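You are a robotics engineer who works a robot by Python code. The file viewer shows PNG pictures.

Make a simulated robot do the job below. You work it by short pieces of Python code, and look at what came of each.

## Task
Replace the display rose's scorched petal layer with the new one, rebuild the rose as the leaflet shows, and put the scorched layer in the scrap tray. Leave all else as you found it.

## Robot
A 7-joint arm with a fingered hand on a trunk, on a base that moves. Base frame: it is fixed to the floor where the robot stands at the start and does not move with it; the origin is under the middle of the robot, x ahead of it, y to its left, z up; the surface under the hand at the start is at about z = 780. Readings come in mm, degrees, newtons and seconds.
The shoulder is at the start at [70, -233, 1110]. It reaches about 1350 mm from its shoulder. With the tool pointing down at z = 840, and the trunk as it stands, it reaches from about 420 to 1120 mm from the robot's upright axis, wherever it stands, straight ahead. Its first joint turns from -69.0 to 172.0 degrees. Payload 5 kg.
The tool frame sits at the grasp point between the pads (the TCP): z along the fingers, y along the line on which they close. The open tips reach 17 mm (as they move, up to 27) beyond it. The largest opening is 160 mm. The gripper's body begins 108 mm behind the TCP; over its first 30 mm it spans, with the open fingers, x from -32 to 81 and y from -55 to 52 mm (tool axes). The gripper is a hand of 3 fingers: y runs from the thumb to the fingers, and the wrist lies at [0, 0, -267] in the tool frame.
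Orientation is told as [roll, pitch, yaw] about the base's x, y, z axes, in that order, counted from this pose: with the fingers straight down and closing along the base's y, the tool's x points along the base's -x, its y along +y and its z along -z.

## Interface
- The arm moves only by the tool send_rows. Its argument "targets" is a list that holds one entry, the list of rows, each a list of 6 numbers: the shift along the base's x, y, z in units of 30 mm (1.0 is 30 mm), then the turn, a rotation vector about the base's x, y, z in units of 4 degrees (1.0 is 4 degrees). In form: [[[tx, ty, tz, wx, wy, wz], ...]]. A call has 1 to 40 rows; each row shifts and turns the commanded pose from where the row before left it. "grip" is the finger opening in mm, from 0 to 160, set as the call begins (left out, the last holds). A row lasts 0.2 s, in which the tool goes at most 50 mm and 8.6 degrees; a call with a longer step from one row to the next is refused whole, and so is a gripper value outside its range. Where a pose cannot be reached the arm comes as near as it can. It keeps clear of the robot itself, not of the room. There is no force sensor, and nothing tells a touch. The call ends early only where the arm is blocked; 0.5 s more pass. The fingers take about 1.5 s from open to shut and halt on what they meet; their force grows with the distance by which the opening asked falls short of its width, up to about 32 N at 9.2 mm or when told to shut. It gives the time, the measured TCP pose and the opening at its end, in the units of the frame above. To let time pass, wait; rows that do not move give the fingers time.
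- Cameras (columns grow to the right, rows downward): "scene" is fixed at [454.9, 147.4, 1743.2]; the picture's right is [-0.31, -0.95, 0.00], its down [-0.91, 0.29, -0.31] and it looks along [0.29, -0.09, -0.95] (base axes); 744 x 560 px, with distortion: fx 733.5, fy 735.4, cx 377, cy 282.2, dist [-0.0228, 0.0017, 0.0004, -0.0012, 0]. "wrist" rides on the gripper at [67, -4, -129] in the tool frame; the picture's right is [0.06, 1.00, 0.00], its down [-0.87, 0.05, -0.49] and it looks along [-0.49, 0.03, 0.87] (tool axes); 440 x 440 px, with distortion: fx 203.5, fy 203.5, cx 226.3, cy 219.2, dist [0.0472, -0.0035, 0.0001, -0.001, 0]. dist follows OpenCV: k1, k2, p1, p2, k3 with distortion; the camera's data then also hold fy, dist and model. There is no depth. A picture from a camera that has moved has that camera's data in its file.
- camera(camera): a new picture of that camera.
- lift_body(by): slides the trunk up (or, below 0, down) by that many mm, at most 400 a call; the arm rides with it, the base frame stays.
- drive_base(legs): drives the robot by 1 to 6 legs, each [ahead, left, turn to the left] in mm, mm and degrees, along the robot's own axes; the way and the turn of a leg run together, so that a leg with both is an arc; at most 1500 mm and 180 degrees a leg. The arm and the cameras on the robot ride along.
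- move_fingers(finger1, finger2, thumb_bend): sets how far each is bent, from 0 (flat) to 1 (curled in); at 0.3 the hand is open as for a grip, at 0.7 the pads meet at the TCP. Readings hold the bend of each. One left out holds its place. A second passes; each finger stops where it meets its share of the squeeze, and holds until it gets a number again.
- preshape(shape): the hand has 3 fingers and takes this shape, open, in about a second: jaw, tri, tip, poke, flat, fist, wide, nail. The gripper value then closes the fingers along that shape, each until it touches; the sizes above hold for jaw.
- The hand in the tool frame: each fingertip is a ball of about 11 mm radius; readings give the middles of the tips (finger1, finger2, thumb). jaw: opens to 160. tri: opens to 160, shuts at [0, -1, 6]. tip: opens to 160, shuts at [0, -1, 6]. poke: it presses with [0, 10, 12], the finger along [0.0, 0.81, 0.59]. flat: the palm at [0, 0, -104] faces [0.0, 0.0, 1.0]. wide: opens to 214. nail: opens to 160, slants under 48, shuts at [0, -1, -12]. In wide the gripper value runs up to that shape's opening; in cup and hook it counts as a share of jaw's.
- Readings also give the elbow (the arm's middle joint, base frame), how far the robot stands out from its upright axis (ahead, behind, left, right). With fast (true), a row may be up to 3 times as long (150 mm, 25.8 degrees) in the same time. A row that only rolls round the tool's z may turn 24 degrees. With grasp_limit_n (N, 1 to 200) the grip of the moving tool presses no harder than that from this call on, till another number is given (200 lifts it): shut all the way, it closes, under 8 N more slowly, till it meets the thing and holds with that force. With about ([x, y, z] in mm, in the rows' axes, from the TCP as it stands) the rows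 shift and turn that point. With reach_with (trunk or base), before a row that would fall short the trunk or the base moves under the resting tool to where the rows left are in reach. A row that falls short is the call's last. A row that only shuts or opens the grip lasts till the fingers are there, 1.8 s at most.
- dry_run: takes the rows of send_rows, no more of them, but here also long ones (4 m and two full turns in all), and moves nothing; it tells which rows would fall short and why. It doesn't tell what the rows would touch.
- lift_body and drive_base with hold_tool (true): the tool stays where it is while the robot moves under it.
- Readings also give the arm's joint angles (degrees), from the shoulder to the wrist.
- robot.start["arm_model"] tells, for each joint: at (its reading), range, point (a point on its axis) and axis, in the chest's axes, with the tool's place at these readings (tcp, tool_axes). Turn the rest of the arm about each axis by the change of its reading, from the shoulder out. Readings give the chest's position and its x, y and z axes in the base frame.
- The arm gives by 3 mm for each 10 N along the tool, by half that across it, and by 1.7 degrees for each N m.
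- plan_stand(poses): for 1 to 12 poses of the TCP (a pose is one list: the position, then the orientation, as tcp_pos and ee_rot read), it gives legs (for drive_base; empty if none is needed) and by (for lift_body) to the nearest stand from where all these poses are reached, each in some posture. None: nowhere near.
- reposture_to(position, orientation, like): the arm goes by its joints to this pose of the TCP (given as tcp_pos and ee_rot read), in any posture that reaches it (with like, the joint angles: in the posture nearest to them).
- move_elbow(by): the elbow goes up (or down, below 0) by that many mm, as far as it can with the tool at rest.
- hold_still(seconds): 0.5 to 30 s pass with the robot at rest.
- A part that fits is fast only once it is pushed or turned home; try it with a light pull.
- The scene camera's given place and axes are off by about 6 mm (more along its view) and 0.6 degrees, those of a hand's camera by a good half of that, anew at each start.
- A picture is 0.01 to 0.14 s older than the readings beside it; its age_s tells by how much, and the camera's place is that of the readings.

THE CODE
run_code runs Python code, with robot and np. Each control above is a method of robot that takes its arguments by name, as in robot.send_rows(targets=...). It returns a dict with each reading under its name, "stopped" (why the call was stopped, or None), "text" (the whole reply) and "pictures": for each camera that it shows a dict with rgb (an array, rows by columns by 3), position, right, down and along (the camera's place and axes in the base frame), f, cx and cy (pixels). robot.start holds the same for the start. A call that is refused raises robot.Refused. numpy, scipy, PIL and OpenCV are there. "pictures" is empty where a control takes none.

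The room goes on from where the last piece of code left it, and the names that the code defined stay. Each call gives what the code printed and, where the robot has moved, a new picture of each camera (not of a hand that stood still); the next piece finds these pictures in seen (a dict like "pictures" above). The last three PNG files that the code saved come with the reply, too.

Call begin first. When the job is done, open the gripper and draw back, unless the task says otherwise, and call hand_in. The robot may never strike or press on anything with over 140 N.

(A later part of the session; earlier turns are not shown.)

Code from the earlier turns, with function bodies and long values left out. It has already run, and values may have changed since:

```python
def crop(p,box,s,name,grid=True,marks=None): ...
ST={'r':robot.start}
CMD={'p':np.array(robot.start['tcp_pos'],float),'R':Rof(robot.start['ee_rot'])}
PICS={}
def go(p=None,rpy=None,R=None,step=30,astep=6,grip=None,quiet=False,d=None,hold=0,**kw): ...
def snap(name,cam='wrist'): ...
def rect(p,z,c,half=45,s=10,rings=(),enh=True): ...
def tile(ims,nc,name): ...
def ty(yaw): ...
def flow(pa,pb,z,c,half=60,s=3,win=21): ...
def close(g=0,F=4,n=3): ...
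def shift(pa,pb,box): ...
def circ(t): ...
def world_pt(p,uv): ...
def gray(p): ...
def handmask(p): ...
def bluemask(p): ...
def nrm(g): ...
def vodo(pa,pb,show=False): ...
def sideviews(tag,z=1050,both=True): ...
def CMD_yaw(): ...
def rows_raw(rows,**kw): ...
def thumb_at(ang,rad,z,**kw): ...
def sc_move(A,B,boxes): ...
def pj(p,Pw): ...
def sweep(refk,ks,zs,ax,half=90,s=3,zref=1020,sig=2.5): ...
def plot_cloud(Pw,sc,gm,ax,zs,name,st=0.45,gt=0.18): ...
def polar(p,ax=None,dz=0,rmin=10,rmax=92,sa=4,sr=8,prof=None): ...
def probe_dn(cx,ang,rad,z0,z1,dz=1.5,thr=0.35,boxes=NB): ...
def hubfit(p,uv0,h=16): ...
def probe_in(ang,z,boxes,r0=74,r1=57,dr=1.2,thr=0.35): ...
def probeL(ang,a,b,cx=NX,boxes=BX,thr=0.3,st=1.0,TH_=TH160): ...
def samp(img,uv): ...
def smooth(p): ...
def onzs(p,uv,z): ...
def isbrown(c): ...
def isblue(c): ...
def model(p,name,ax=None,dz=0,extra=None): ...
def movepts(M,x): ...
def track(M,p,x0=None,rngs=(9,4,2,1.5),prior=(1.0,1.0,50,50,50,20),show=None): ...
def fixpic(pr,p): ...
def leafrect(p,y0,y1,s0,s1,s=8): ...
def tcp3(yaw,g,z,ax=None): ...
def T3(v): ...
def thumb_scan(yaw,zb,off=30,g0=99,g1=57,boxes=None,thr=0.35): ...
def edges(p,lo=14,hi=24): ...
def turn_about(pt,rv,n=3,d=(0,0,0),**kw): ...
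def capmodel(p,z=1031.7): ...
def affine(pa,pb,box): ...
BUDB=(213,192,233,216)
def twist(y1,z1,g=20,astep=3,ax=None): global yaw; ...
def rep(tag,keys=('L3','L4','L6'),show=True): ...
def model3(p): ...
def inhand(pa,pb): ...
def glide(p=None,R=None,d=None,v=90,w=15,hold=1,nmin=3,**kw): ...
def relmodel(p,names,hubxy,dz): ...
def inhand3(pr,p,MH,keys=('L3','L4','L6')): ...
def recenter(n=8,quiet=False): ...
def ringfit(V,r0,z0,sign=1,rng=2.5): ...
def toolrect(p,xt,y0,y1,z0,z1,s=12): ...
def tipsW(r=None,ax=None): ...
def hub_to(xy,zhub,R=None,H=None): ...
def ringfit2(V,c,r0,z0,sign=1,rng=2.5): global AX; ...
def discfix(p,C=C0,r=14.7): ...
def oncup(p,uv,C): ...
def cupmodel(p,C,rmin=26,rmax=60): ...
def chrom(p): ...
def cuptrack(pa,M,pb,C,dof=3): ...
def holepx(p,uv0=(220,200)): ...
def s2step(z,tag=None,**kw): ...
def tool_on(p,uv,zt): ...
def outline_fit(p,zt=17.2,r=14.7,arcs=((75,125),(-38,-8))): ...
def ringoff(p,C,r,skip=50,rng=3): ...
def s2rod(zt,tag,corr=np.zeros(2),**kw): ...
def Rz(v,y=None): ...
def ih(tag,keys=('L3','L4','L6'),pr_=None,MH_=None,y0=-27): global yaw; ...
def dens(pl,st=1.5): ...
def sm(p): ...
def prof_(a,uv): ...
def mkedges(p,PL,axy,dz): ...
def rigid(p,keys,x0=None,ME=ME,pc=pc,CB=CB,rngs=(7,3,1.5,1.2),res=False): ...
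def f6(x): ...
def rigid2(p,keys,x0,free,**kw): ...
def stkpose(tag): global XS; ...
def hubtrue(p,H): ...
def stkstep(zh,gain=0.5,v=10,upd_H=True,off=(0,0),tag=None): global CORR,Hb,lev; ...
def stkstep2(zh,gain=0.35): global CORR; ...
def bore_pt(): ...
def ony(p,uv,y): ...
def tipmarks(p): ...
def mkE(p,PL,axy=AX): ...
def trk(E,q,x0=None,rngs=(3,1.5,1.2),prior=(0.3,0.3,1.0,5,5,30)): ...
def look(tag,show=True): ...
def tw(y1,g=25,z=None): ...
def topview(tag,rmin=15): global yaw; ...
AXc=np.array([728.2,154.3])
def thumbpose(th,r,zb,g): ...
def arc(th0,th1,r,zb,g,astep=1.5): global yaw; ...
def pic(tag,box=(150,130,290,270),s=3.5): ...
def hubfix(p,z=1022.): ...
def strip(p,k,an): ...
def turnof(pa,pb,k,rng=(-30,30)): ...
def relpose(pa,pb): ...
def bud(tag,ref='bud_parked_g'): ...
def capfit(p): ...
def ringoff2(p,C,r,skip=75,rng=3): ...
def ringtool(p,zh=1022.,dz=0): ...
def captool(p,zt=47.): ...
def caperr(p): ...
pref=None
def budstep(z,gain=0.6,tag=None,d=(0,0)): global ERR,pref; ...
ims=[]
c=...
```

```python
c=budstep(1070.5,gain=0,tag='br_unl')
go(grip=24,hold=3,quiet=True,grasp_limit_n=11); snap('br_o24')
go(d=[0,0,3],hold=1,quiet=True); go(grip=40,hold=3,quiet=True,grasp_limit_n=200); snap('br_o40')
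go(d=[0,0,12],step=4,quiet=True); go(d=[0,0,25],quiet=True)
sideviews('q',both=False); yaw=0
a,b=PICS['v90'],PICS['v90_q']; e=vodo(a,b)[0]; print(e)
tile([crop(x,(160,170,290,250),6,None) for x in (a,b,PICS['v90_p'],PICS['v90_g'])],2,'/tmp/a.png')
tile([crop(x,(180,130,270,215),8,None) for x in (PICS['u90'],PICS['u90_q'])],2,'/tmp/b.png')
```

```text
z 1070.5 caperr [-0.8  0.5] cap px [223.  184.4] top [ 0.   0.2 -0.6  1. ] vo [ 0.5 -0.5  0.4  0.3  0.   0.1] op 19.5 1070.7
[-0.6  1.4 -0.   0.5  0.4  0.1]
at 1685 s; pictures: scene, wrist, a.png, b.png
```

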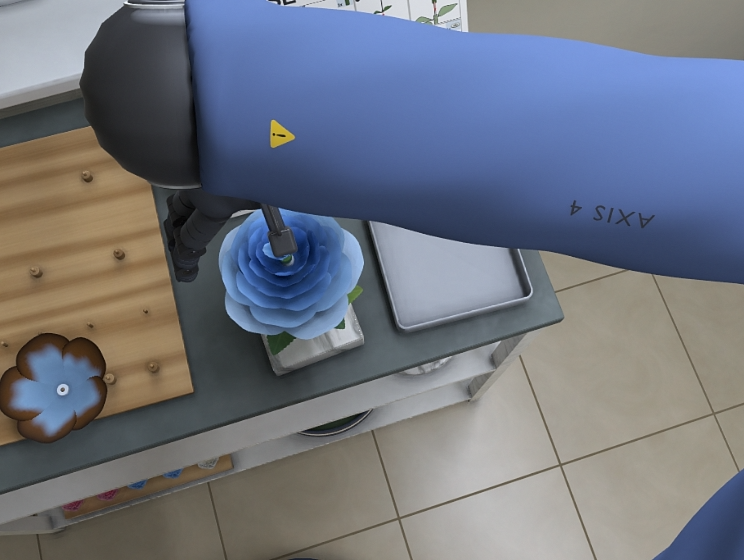

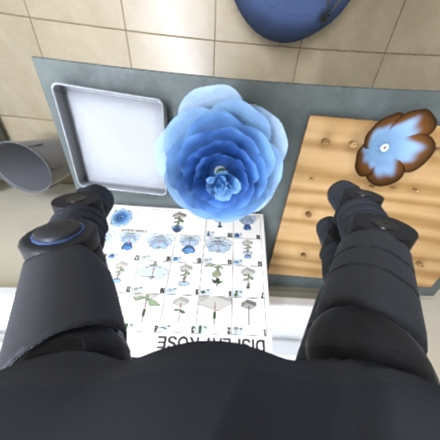

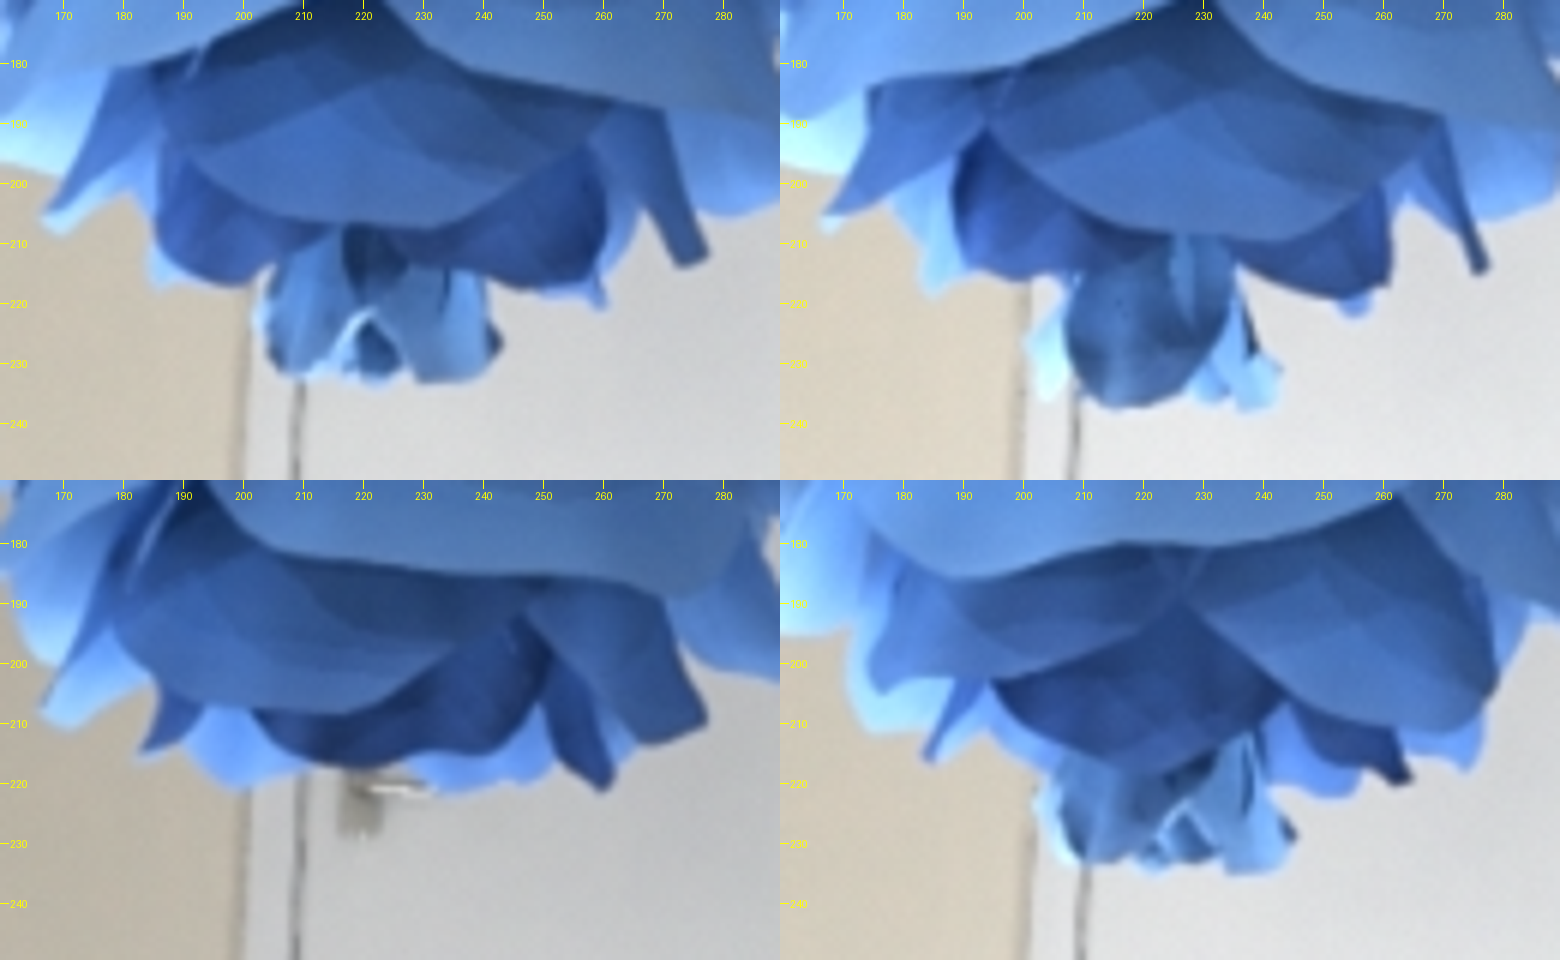

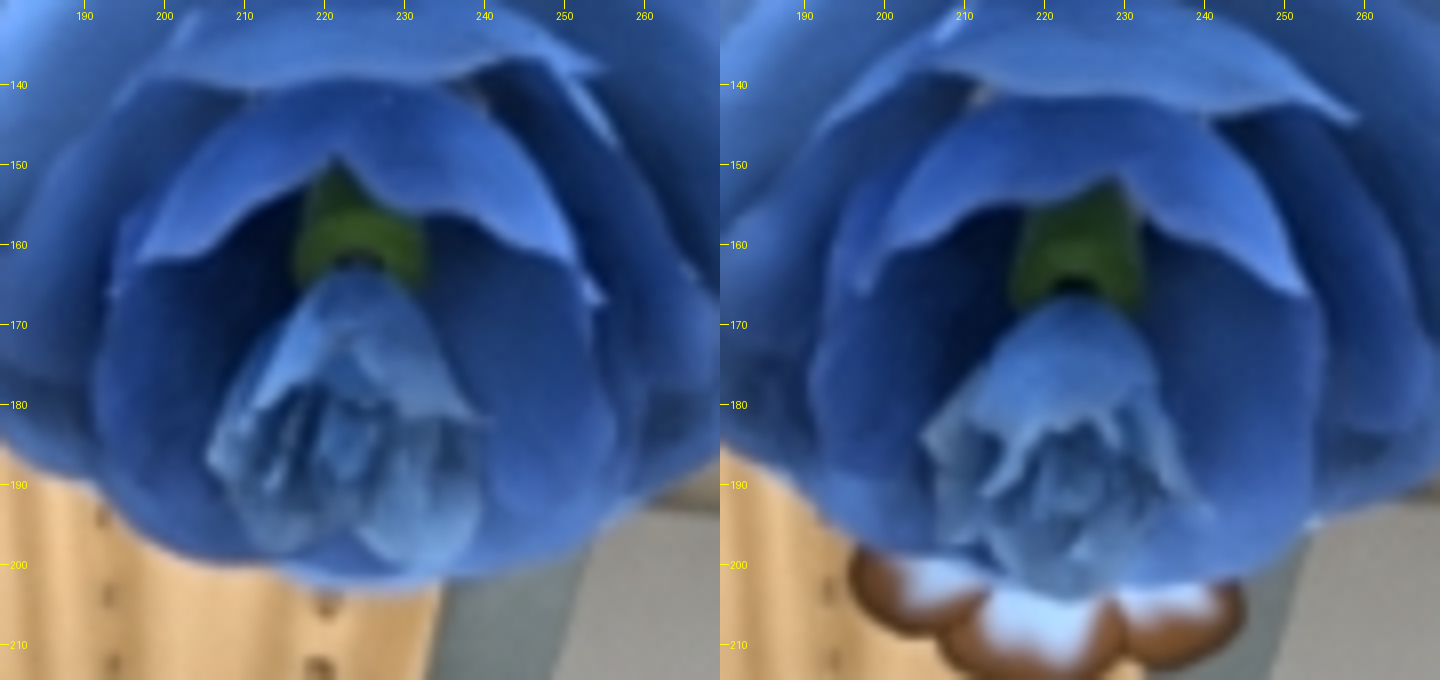

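```python
for k in ('br_1075','br_1068','br_unl','br_o24','br_o40'):
    p=PICS[k]; e=vodo(pref,p)[0]; print(k,'true z',(p['cp'][2]+e[2]-0.3).round(2),'xy',(p['cp'][:2]+e[:2]).round(2),affine(pref,p,BUDB),p['tips'][:,1:].ravel())
tile([crop(PICS[k],(192,160,256,232),6,None) for k in ('d_ref','br_1075','br_1068','br_unl','br_o24','br_o40')],3,'/tmp/a.png')
for k in ('v90','v90_b','v90_c','v90_f','v90_g','v90_q'):
    p=PICS[k]; print(k,vodo(PICS['v90'],p)[0].round(2))
tile([crop(PICS[k],(180,190,270,250),5.5,None) for k in ('v90','v90_b','v90_c','v90_f','v90_g','v90_q')],3,'/tmp/b.png')
```

```text
br_1075 true z 1075.13 xy [727.4 152.6] [-0.1  0.2  0.4  1. ] [ 19.9   6.2  19.9   6.4 -20.3   4.6]
br_1068 true z 1070.25 xy [728.1 152.7] [-0.4  0.5 -0.6  1. ] [ 18.5   5.4  18.8   5.1 -19.7   3.7]
br_unl true z 1070.61 xy [728.3 152.4] [ 0.   0.2 -0.6  1. ] [ 18.2   4.3  17.6   5.7 -19.7   3.7]
br_o24 true z 1070.36 xy [727.9 152.7] [-0.1  0.5  0.3  0.9] [ 23.5   7.2  22.7   5.8 -23.8   5.1]
br_o40 true z 1072.97 xy [728.4 152.7] [-0.2 -1.4  0.6  0.9] [ 30.6   7.3  29.9   5.9 -31.6   5.5]
v90 [0. 0. 0. 0. 0. 0.]
v90_b [ 0.1  0.6 -0.1  0.5 -0.4 -0. ]
v90_c [-0.   0.4 -0.2  0.3 -0.1 -0.1]
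v90_f [-0.1  1.4 -0.5  0.4 -0.1 -0.1]
v90_g [ 1.2  1.4 -0.6  0.3  0.1 -0.2]
v90_q [-0.6  1.4 -0.   0.5  0.4  0.1]
at 1685 s; pictures: a.png, b.png
```

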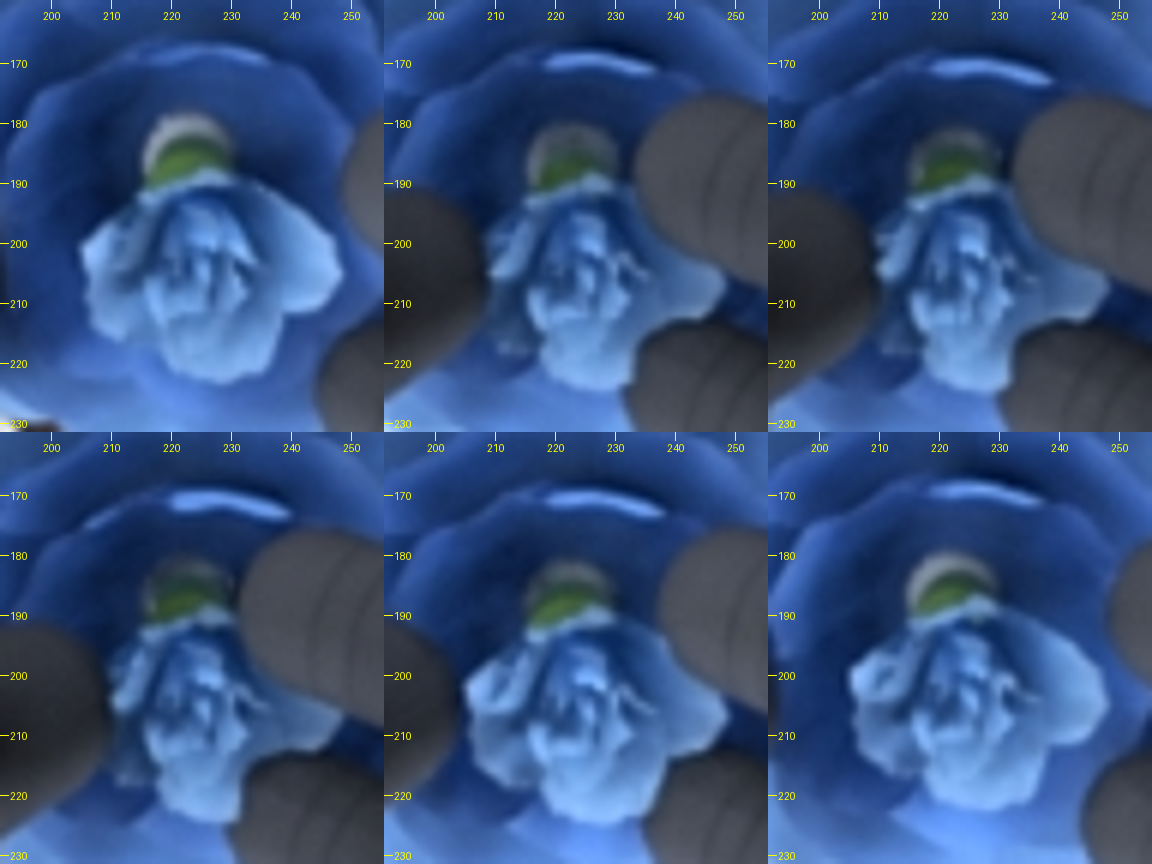

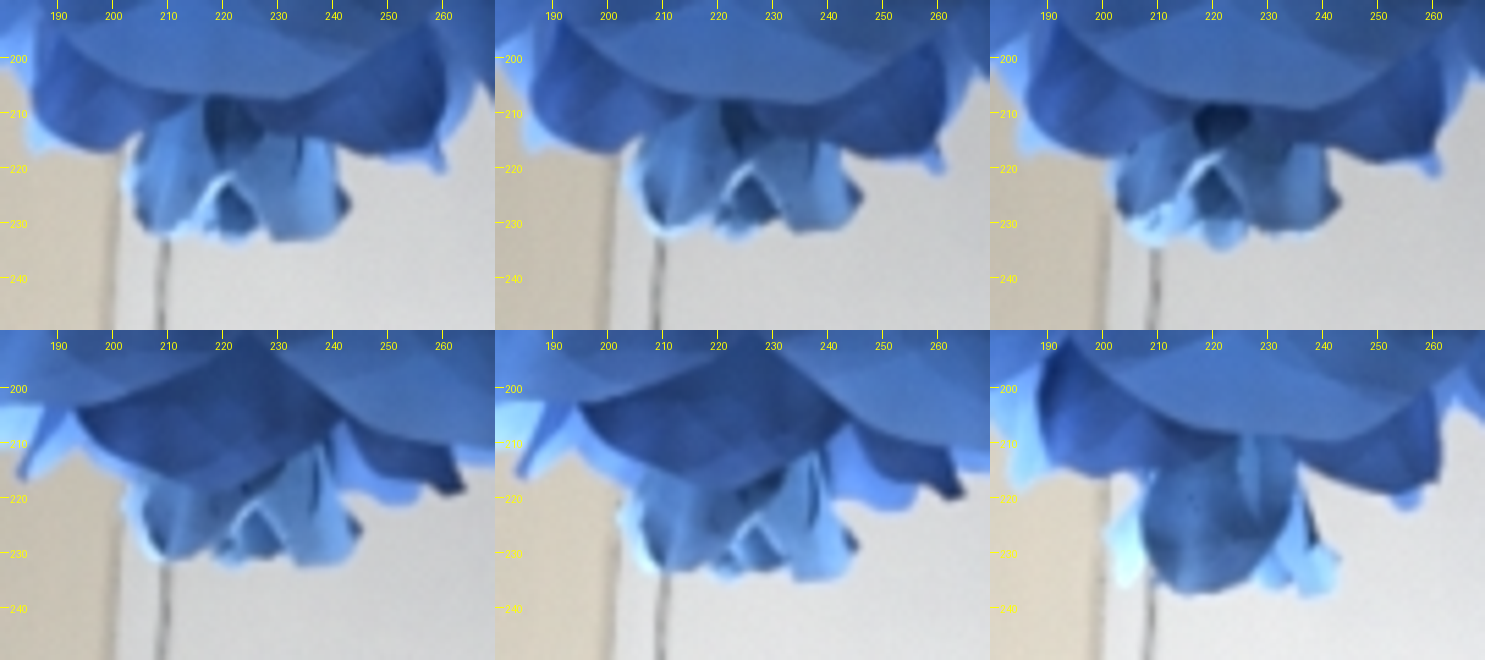

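```python
ims=[]
for k in ('side_jaw_50','side_jaw_80','side_jaw_130'):
    p=PICS[k]; y=p['tips'][2,1]; ims.append(toolrect(p,0,int(y)-30,int(y)+25,-30,28,s=8))
tile(ims,3,'/tmp/a.png')
p=topview('top_bud1',rmin=5)
rect(p,1064,AXc,half=30,s=14).save('/tmp/c.png')
a,b=PICS['top_l5c'],p; print({k:turnof(a,b,k) for k in (6,5,4,3,2,1)})
```

```text
hub [ 738.4  161.1 1022. ] [10.9 26.7]
{6: (np.float64(-2.0), 0.64), 5: (np.float64(0.5), 0.82), 4: (np.float64(0.0), 0.9), 3: (np.float64(0.5), 0.91), 2: (np.float64(0.0), 0.94), 1: (np.float64(0.0), 0.95)}
at 1688 s; pictures: scene, wrist, a.png, b.png, c.png
```

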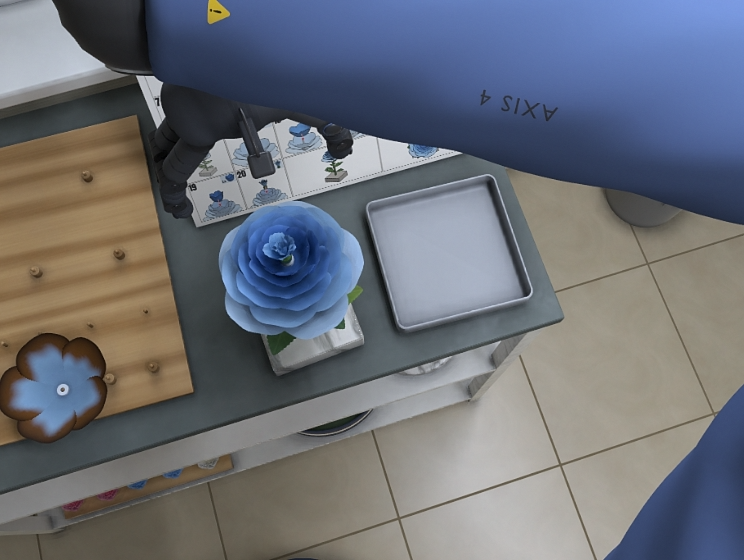

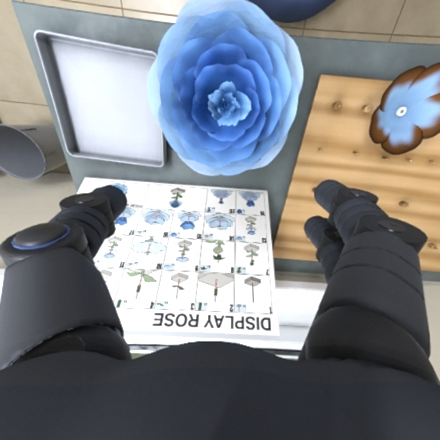

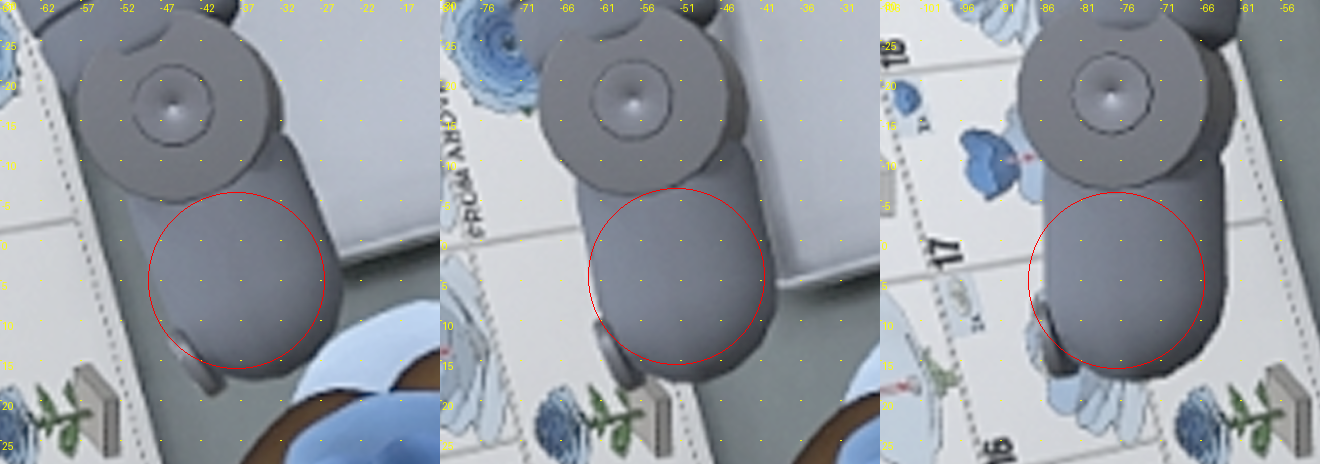

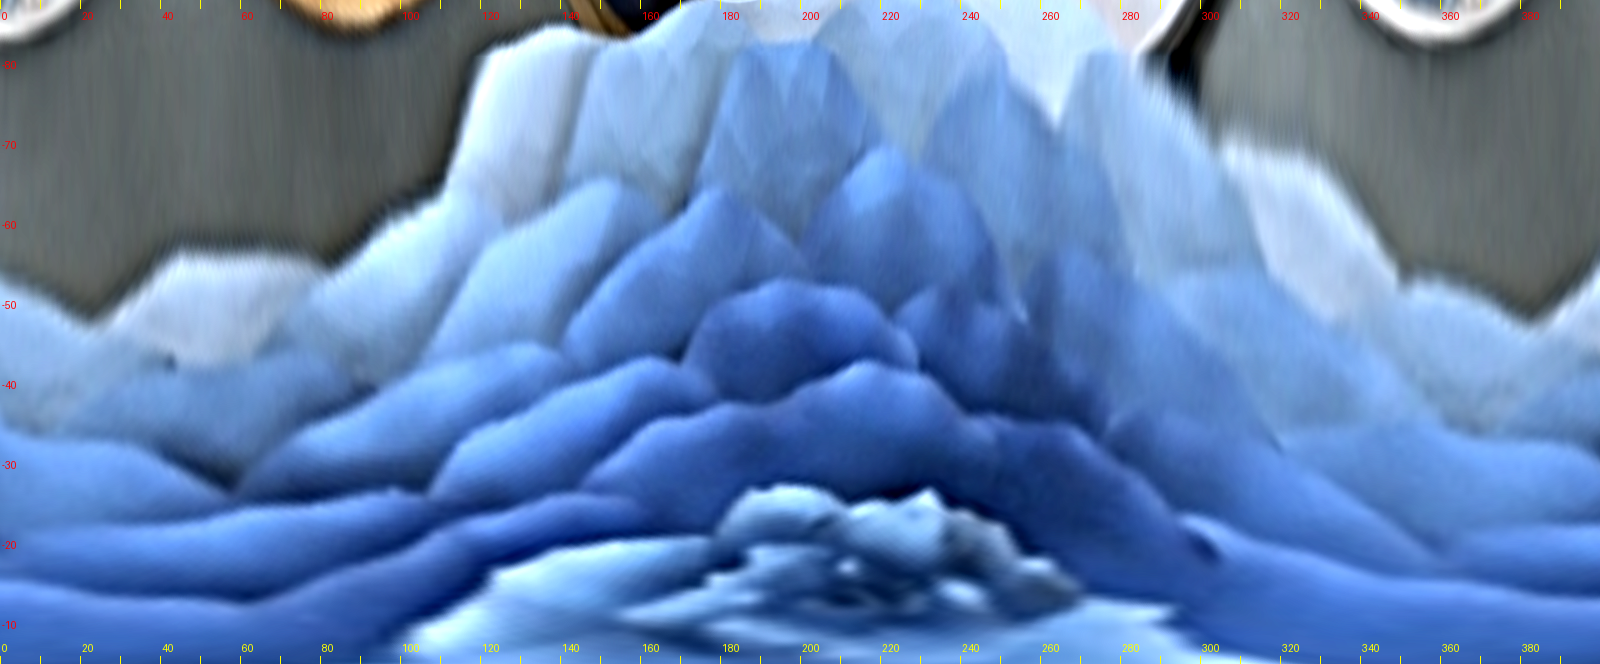

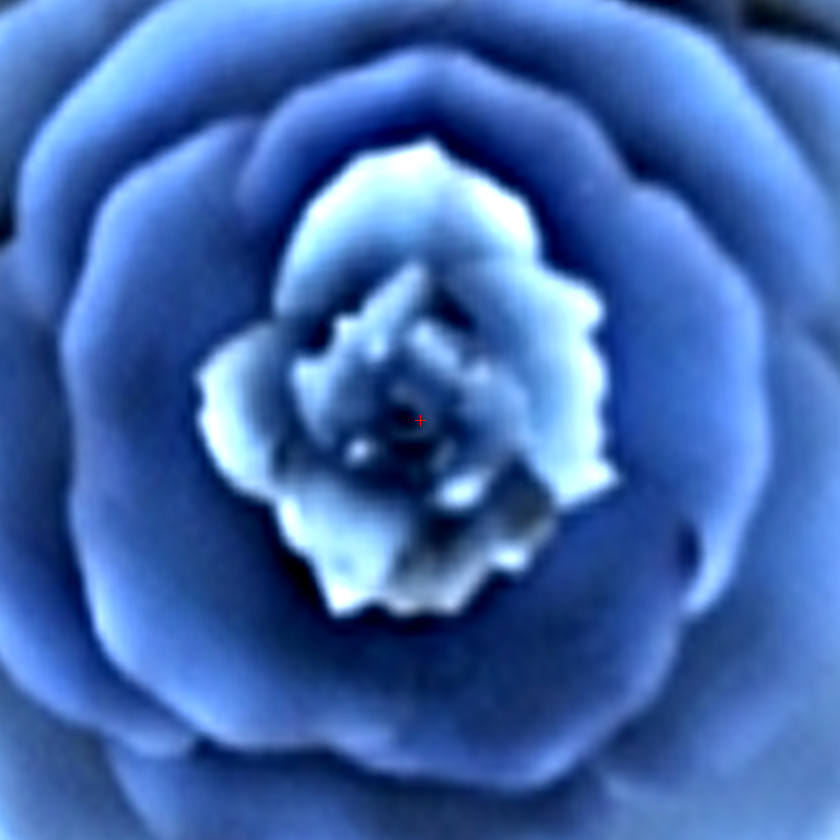

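```python
yaw=-8.2; Rb=PICS['br_o40']['cR']; TB=np.array([728.15,152.65])
go(np.r_[TB,1110],R=Rb,grip=42,hold=3,quiet=True)
for z in (1095,1086,1080): go(np.r_[TB,z],quiet=True,hold=1,step=6)
def truep(tag):
    p=snap(tag); e=vodo(pref,p)[0]; return p,p['cp']+e[:3]-[0,0,0.3],e
p,t,e=truep('bq_0'); print(t,e)
CMD['p']=t.copy()
for it in range(3):
    go(np.r_[TB,1074.6],hold=2,quiet=True,step=3); p,t,e=truep('bq_a%d'%it); print(t,e[3:],affine(PICS['br_o40'],p,BUDB))
    if np.abs(t-np.r_[TB,1074.6]).max()<0.55: break
    CMD['p']=CMD['p']+0.6*(t-CMD['p'])
ims=[crop(p,(192,160,256,232),6,None)]; pb0=p
for g,F in ((28,3),(24,3),(20,3),(16,6),(11,10)):
    go(grip=g,hold=4,quiet=True,grasp_limit_n=F); p,t,e=truep('bq_g%d'%g); print(g,ST['r']['opening'],p['tips'][:,1:].ravel(),t.round(2),affine(pb0,p,BUDB)); ims.append(crop(p,(192,160,256,232),6,None))
tile(ims,3,'/tmp/a.png')
```

```text
[ 728.   152.6 1079.7] [-0.2 -0.  -0.   0.3  0.1  0.4]
[ 728.1  152.6 1074.3] [0.3 0.1 0.4] [ 0.2 -0.1  0.5  1. ]
28 29.7 [ 24.9   5.8  25.5   5.6 -25.4   5.3] [ 727.9  152.8 1074.2] [-0.3  0.3  0.1  1. ]
24 24.8 [ 21.9   5.7  22.7   6.7 -24.2   5.2] [ 728.   152.9 1074.2] [-0.6  0.2  0.   1. ]
20 21.2 [ 19.3   6.1  20.8   6.1 -22.3   3.4] [ 728.   153.  1074.5] [-1.1 -0.1 -1.5  0.9]
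16 21.9 [ 19.2   4.8  20.4   5.7 -21.2   3.4] [ 727.9  152.8 1074.2] [-1.2  0.1 -1.6  0.9]
11 19.0 [ 17.    6.   20.4   5.7 -19.6   4.1] [ 727.9  152.9 1074.5] [-1.1  0.  -2.5  0.9]
at 1700 s; pictures: scene, wrist, a.png
```

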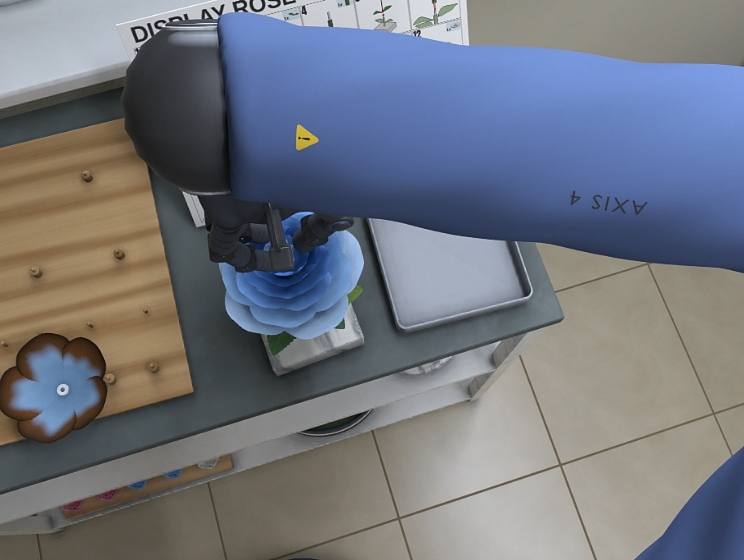

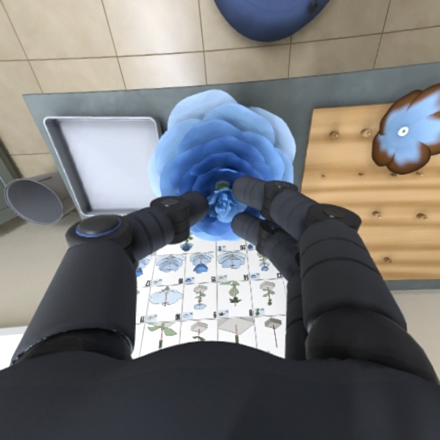

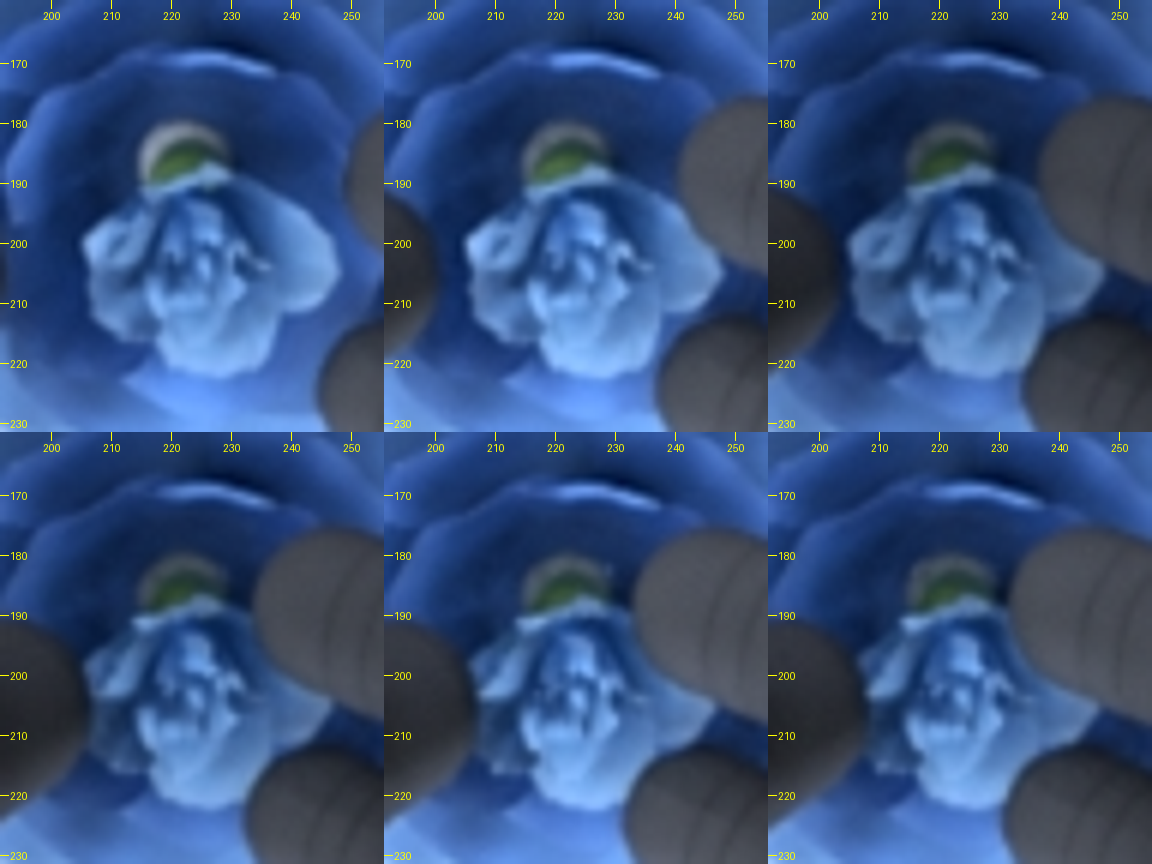

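```python
ims=[]; pg=PICS['bq_g11']; go(d=np.r_[0.6*ty(yaw)[:2],0],hold=1,quiet=True)
def push(dz):
    go(d=[0,0,dz],hold=2,quiet=True); p,t,e=truep('bq_p%.1f'%CMD['p'][2]); s=affine(pg,p,BUDB); F=(t[2]-CMD['p'][2])*3.3
    print('cmd %.1f true %s F %.1f'%(CMD['p'][2],t.round(2),F),'bud px',s,'bud z eq %.2f'%(t[2]+s[1]/0.7),ST['r']['opening'],p['tips'][:,1:].ravel()); ims.append(crop(p,(192,160,256,232),5,None)); return F,s
print(CMD['p'])
for k in range(8):
    F,s=push(-1)
    if F>13 or s[1]>1.6: break
tile(ims,4,'/tmp/a.png')
```

```text
[ 728.2  153.2 1074.6]
cmd 1073.6 true [ 728.3  153.  1074.3] F 2.2 bud px [ 0.   0.2 -0.1  1. ] bud z eq 1074.52 19.0 [ 17.    6.   20.4   5.7 -19.6   4.1]
cmd 1072.6 true [ 728.8  153.  1074. ] F 4.7 bud px [-0.1  0.2 -0.1  1. ] bud z eq 1074.34 19.1 [ 17.    6.   20.4   5.7 -19.6   4.1]
cmd 1071.6 true [ 728.   152.6 1073.9] F 7.6 bud px [-0.   0.4 -0.1  1. ] bud z eq 1074.43 19.1 [ 17.    6.   20.4   5.7 -19.6   4.1]
cmd 1070.6 true [ 728.5  152.7 1073.1] F 8.3 bud px [-0.   0.4  0.2  1. ] bud z eq 1073.67 19.1 [ 17.    6.   20.4   5.7 -19.6   4.1]
cmd 1069.6 true [ 728.8  153.  1071.8] F 7.3 bud px [-0.   0.4  0.1  1. ] bud z eq 1072.35 19.1 [ 17.    6.   20.4   5.7 -19.6   4.1]
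cmd 1068.6 true [ 728.6  153.2 1071. ] F 7.8 bud px [ 1.3 -0.8 -8.   0.7] bud z eq 1069.86 15.8 [ 15.    4.3  16.6   5.2 -15.2   2.8]
cmd 1067.6 true [ 728.6  152.9 1070.9] F 11.0 bud px [ 0.9 -0.8 -7.   0.8] bud z eq 1069.83 15.0 [ 15.    4.3  16.6   5.2 -15.7   3. ]
cmd 1066.6 true [ 728.7  153.1 1070.9] F 14.1 bud px [ 0.9 -0.7 -6.9  0.8] bud z eq 1069.80 15.0 [ 15.    4.3  16.6   5.2 -15.7   3. ]
at 1706 s; pictures: scene, wrist, a.png
```

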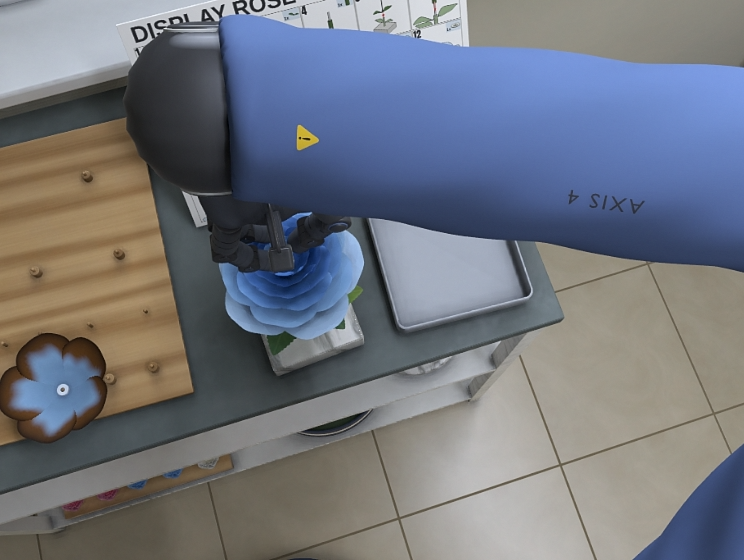

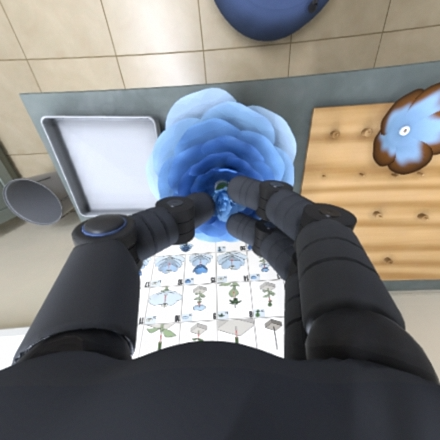

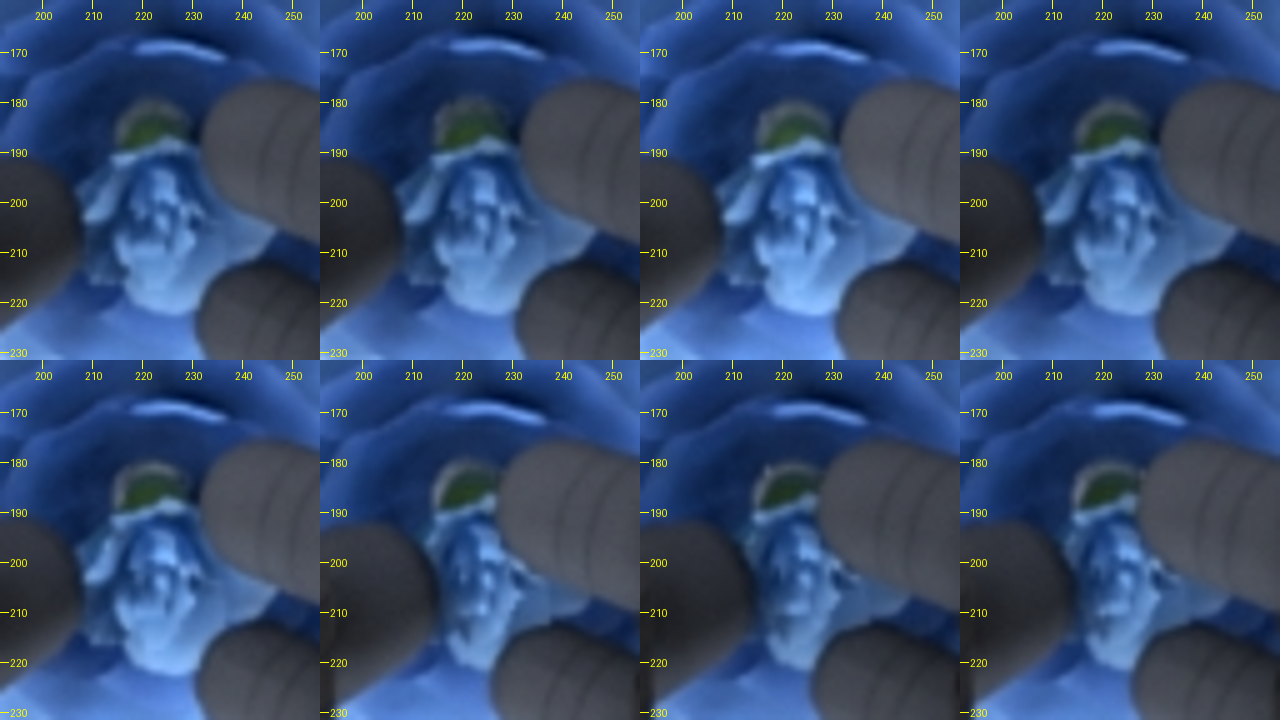

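```python
go(d=[0,0,4.5],hold=2,quiet=True,grip=16,grasp_limit_n=3)
go(grip=28,hold=3,quiet=True); go(d=[0,0,2],hold=1,quiet=True,grip=42,grasp_limit_n=200); go(hold=3,quiet=True); p,t,e=truep('bq_open'); print(t,affine(PICS['br_o40'],p,BUDB))
go(d=[0,0,12],step=4,quiet=True); go(d=[0,0,25],quiet=True)
sideviews('r',both=True); yaw=0
a,b=PICS['v90'],PICS['v90_r']; print(vodo(a,b)[0],vodo(PICS['v280'],PICS['v280_r'])[0])
tile([crop(PICS[k],(160,170,290,250),6,None) for k in ('v90','v90_r','v280','v280_r')],2,'/tmp/a.png')
tile([crop(PICS[k],(180,130,270,215),6,None) for k in ('u90','u0','u280','u90_r','u0_r','u280_r')],3,'/tmp/b.png')
```

```text
[ 728.6  152.6 1072.8] [-0.7 -1.6 -1.1  1. ]
[0.3 1.8 0.  0.4 0.4 0.1] [ 0.9  0.2 -0.8 -0.  -0.3  0.2]
at 1738 s; pictures: scene, wrist, a.png, b.png
```

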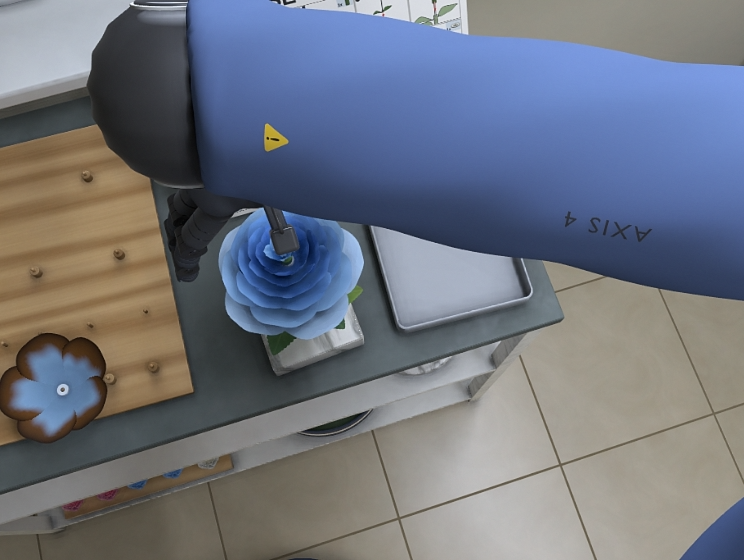

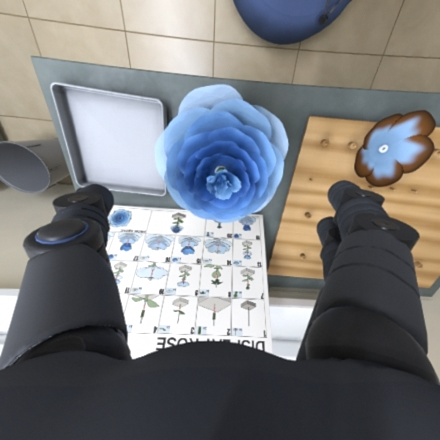

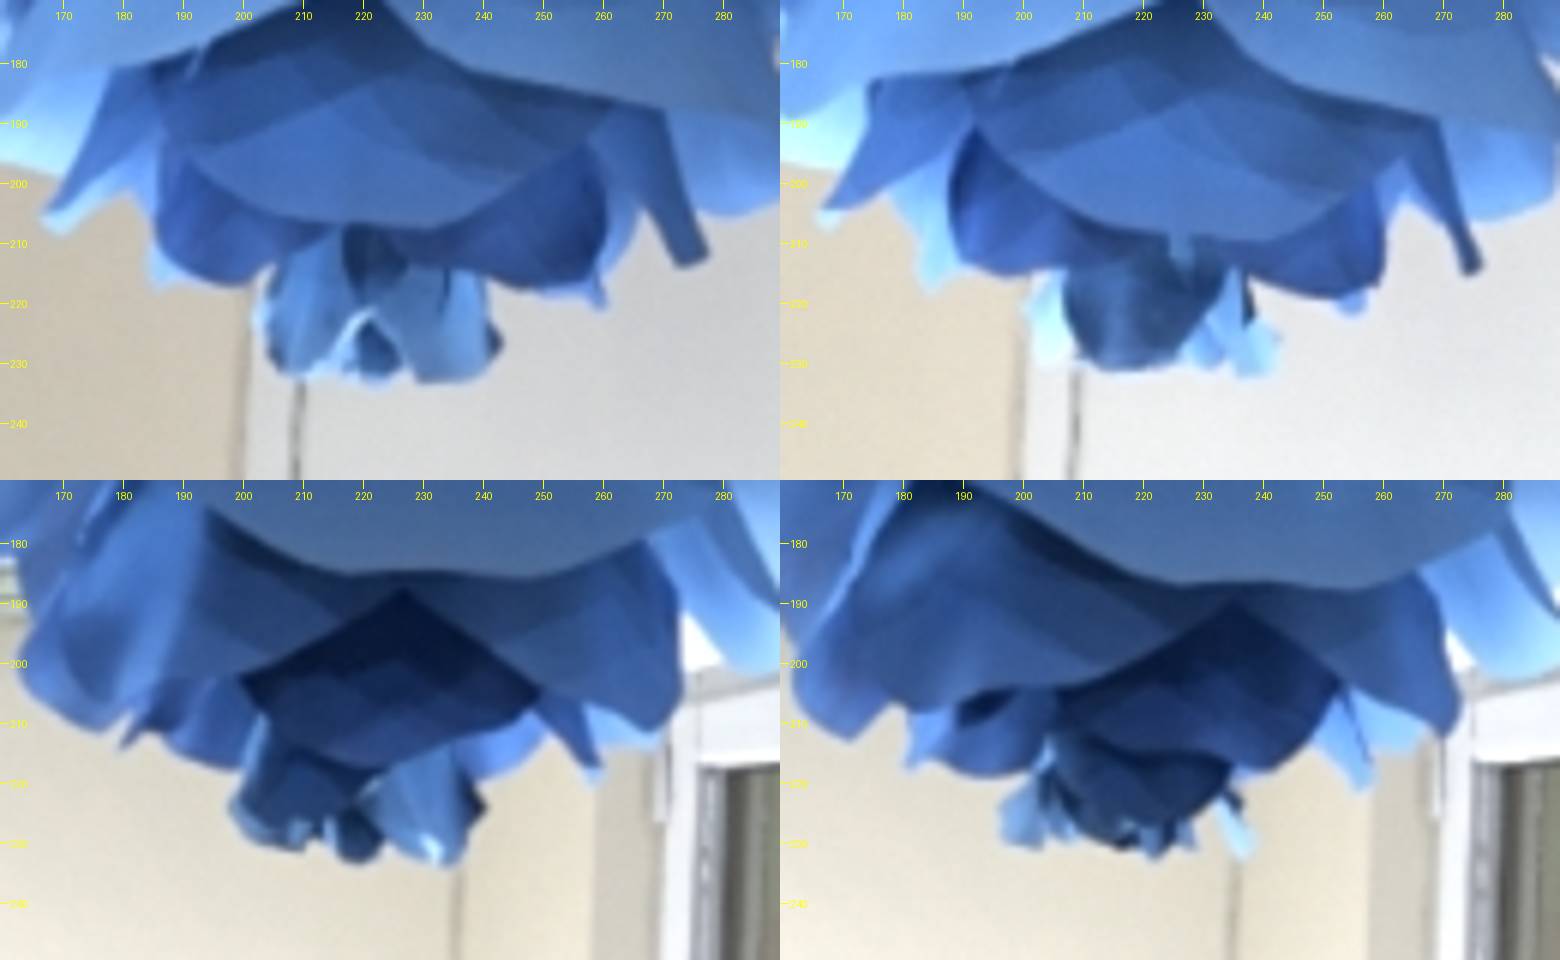

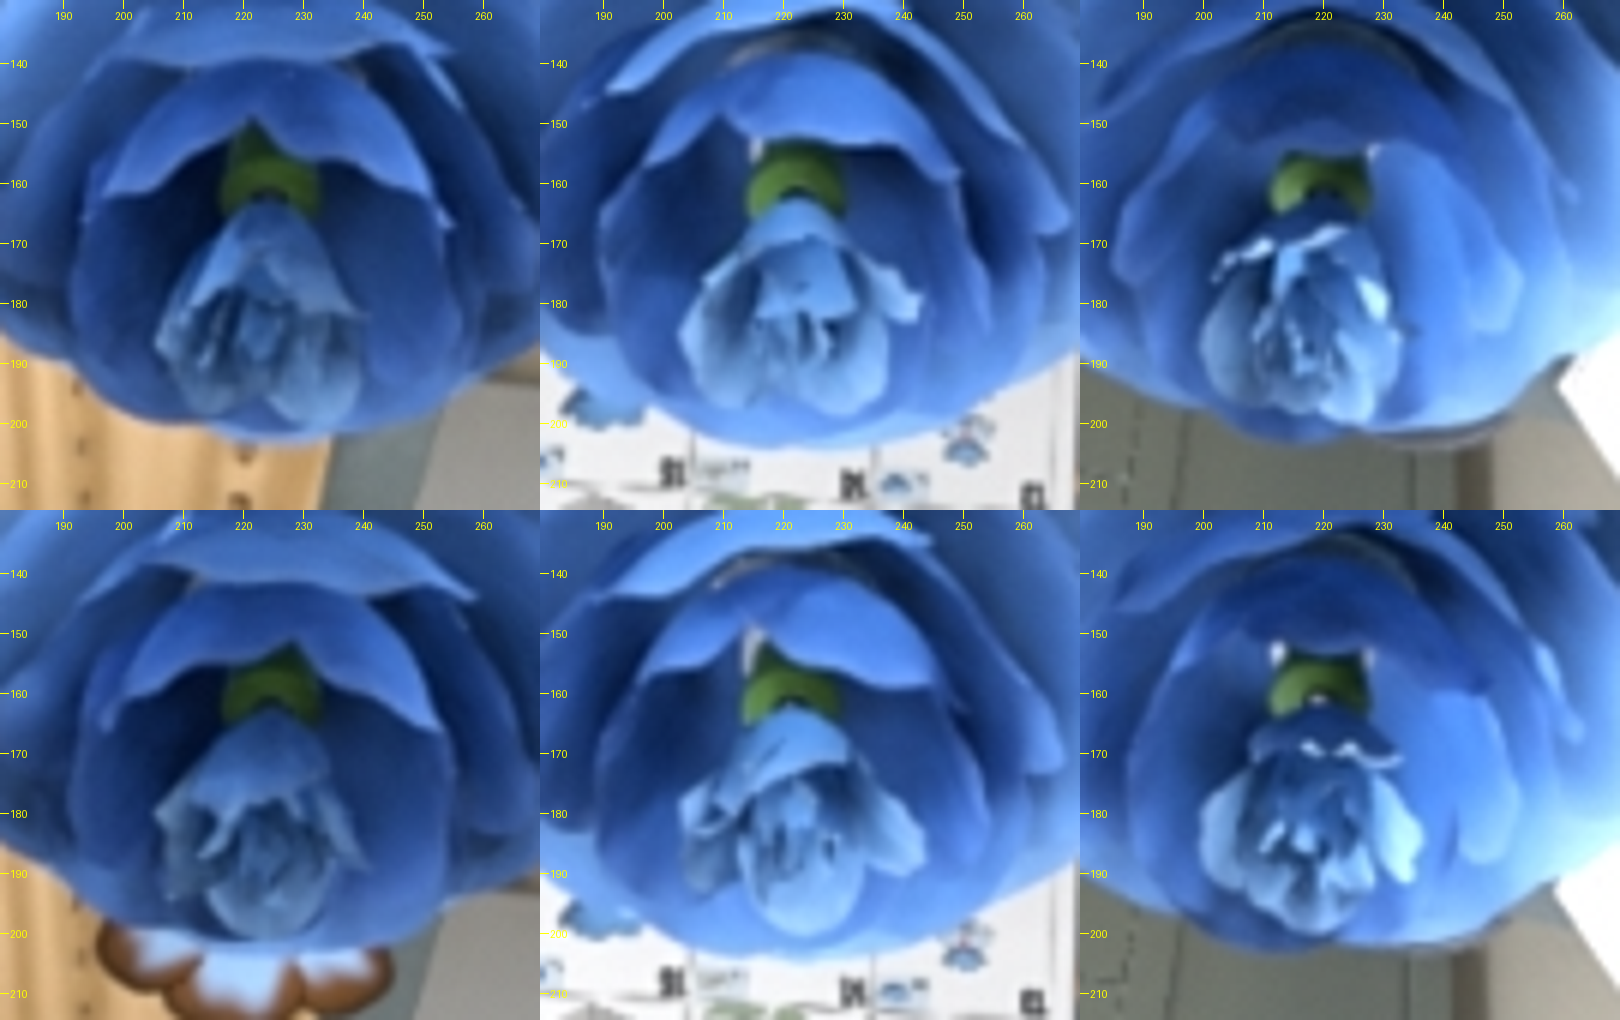

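```python
yaw=-8.2
go(np.r_[TB,1110],R=Rb,grip=42,hold=3,quiet=True)
for z in (1095,1086,1080): go(np.r_[TB,z],quiet=True,hold=1,step=6)
p,t,e=truep('bt_0'); CMD['p']=t.copy()
TB2=TB+[0.2,0.0]
for it in range(3):
    go(np.r_[TB2,1070.8],hold=2,quiet=True,step=3); p,t,e=truep('bt_a%d'%it); print(t.round(2),e[3:].round(2))
    if np.abs(t-np.r_[TB2,1070.8]).max()<0.55: break
    CMD['p']=CMD['p']+0.6*(t-CMD['p'])
pb0=p; tb0=t; ims=[crop(p,(192,160,256,232),5,None)]
for g,F in ((28,3),(24,3),(20,3),(16,6)):
    go(grip=g,hold=4,quiet=True,grasp_limit_n=F); p,t,e=truep('bt_g%d'%g); print(g,ST['r']['opening'],p['tips'][:,1:].ravel(),t.round(2),affine(pb0,p,BUDB))
ims.append(crop(p,(192,160,256,232),5,None)); pg=p; t_g=t; c_g=CMD['p'][2]
for k in range(3):
    go(d=[0,0,0.7],hold=2,quiet=True); p,t,e=truep('bt_p%d'%k); s=affine(pg,p,BUDB); F=((CMD['p'][2]-c_g)-(t[2]-t_g[2]))*3.3
    print('cmd +%.1f hand +%.2f pull %.1f N'%(CMD['p'][2]-c_g,t[2]-t_g[2],F),s,'bud rise %.2f'%(t[2]-t_g[2]+s[1]/0.7)); ims.append(crop(p,(192,160,256,232),5,None))
    if F>3.5: break
tile(ims,5,'/tmp/a.png')
```

```text
[ 728.9  152.8 1069.9] [ 0.3  0.1 -0. ]
[ 728.7  152.3 1070.8] [ 0.3  0.1 -0. ]
28 31.8 [ 25.2   5.4  25.1   4.4 -26.6   3.3] [ 728.7  152.1 1071. ] [ 1.2 -0.1 -1.3  1. ]
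24 28.2 [ 23.3   4.2  21.7   5.  -24.4   4.2] [ 728.7  152.1 1071.2] [ 1.7 -0.9 -2.3  1. ]
20 26.3 [ 22.4   4.9  21.7   5.  -22.8   5.3] [ 728.7  152.2 1071.2] [ 1.  -0.5 -3.4  1. ]
16 18.0 [ 17.7   5.7  16.8   6.1 -17.5   3.5] [ 728.7  152.4 1071.7] [ 1.5 -1.2 -6.2  0.9]
cmd +0.7 hand +0.92 pull -0.7 N [ 0.  -0.3 -2.6  1. ] bud rise 0.51
cmd +1.4 hand +0.96 pull 1.4 N [-0.7  0.3 -3.2  1. ] bud rise 1.41
cmd +2.1 hand +3.08 pull -3.2 N [-0.3 -0.8 -4.8  1. ] bud rise 1.97
at 1764 s; pictures: scene, wrist, a.png
```

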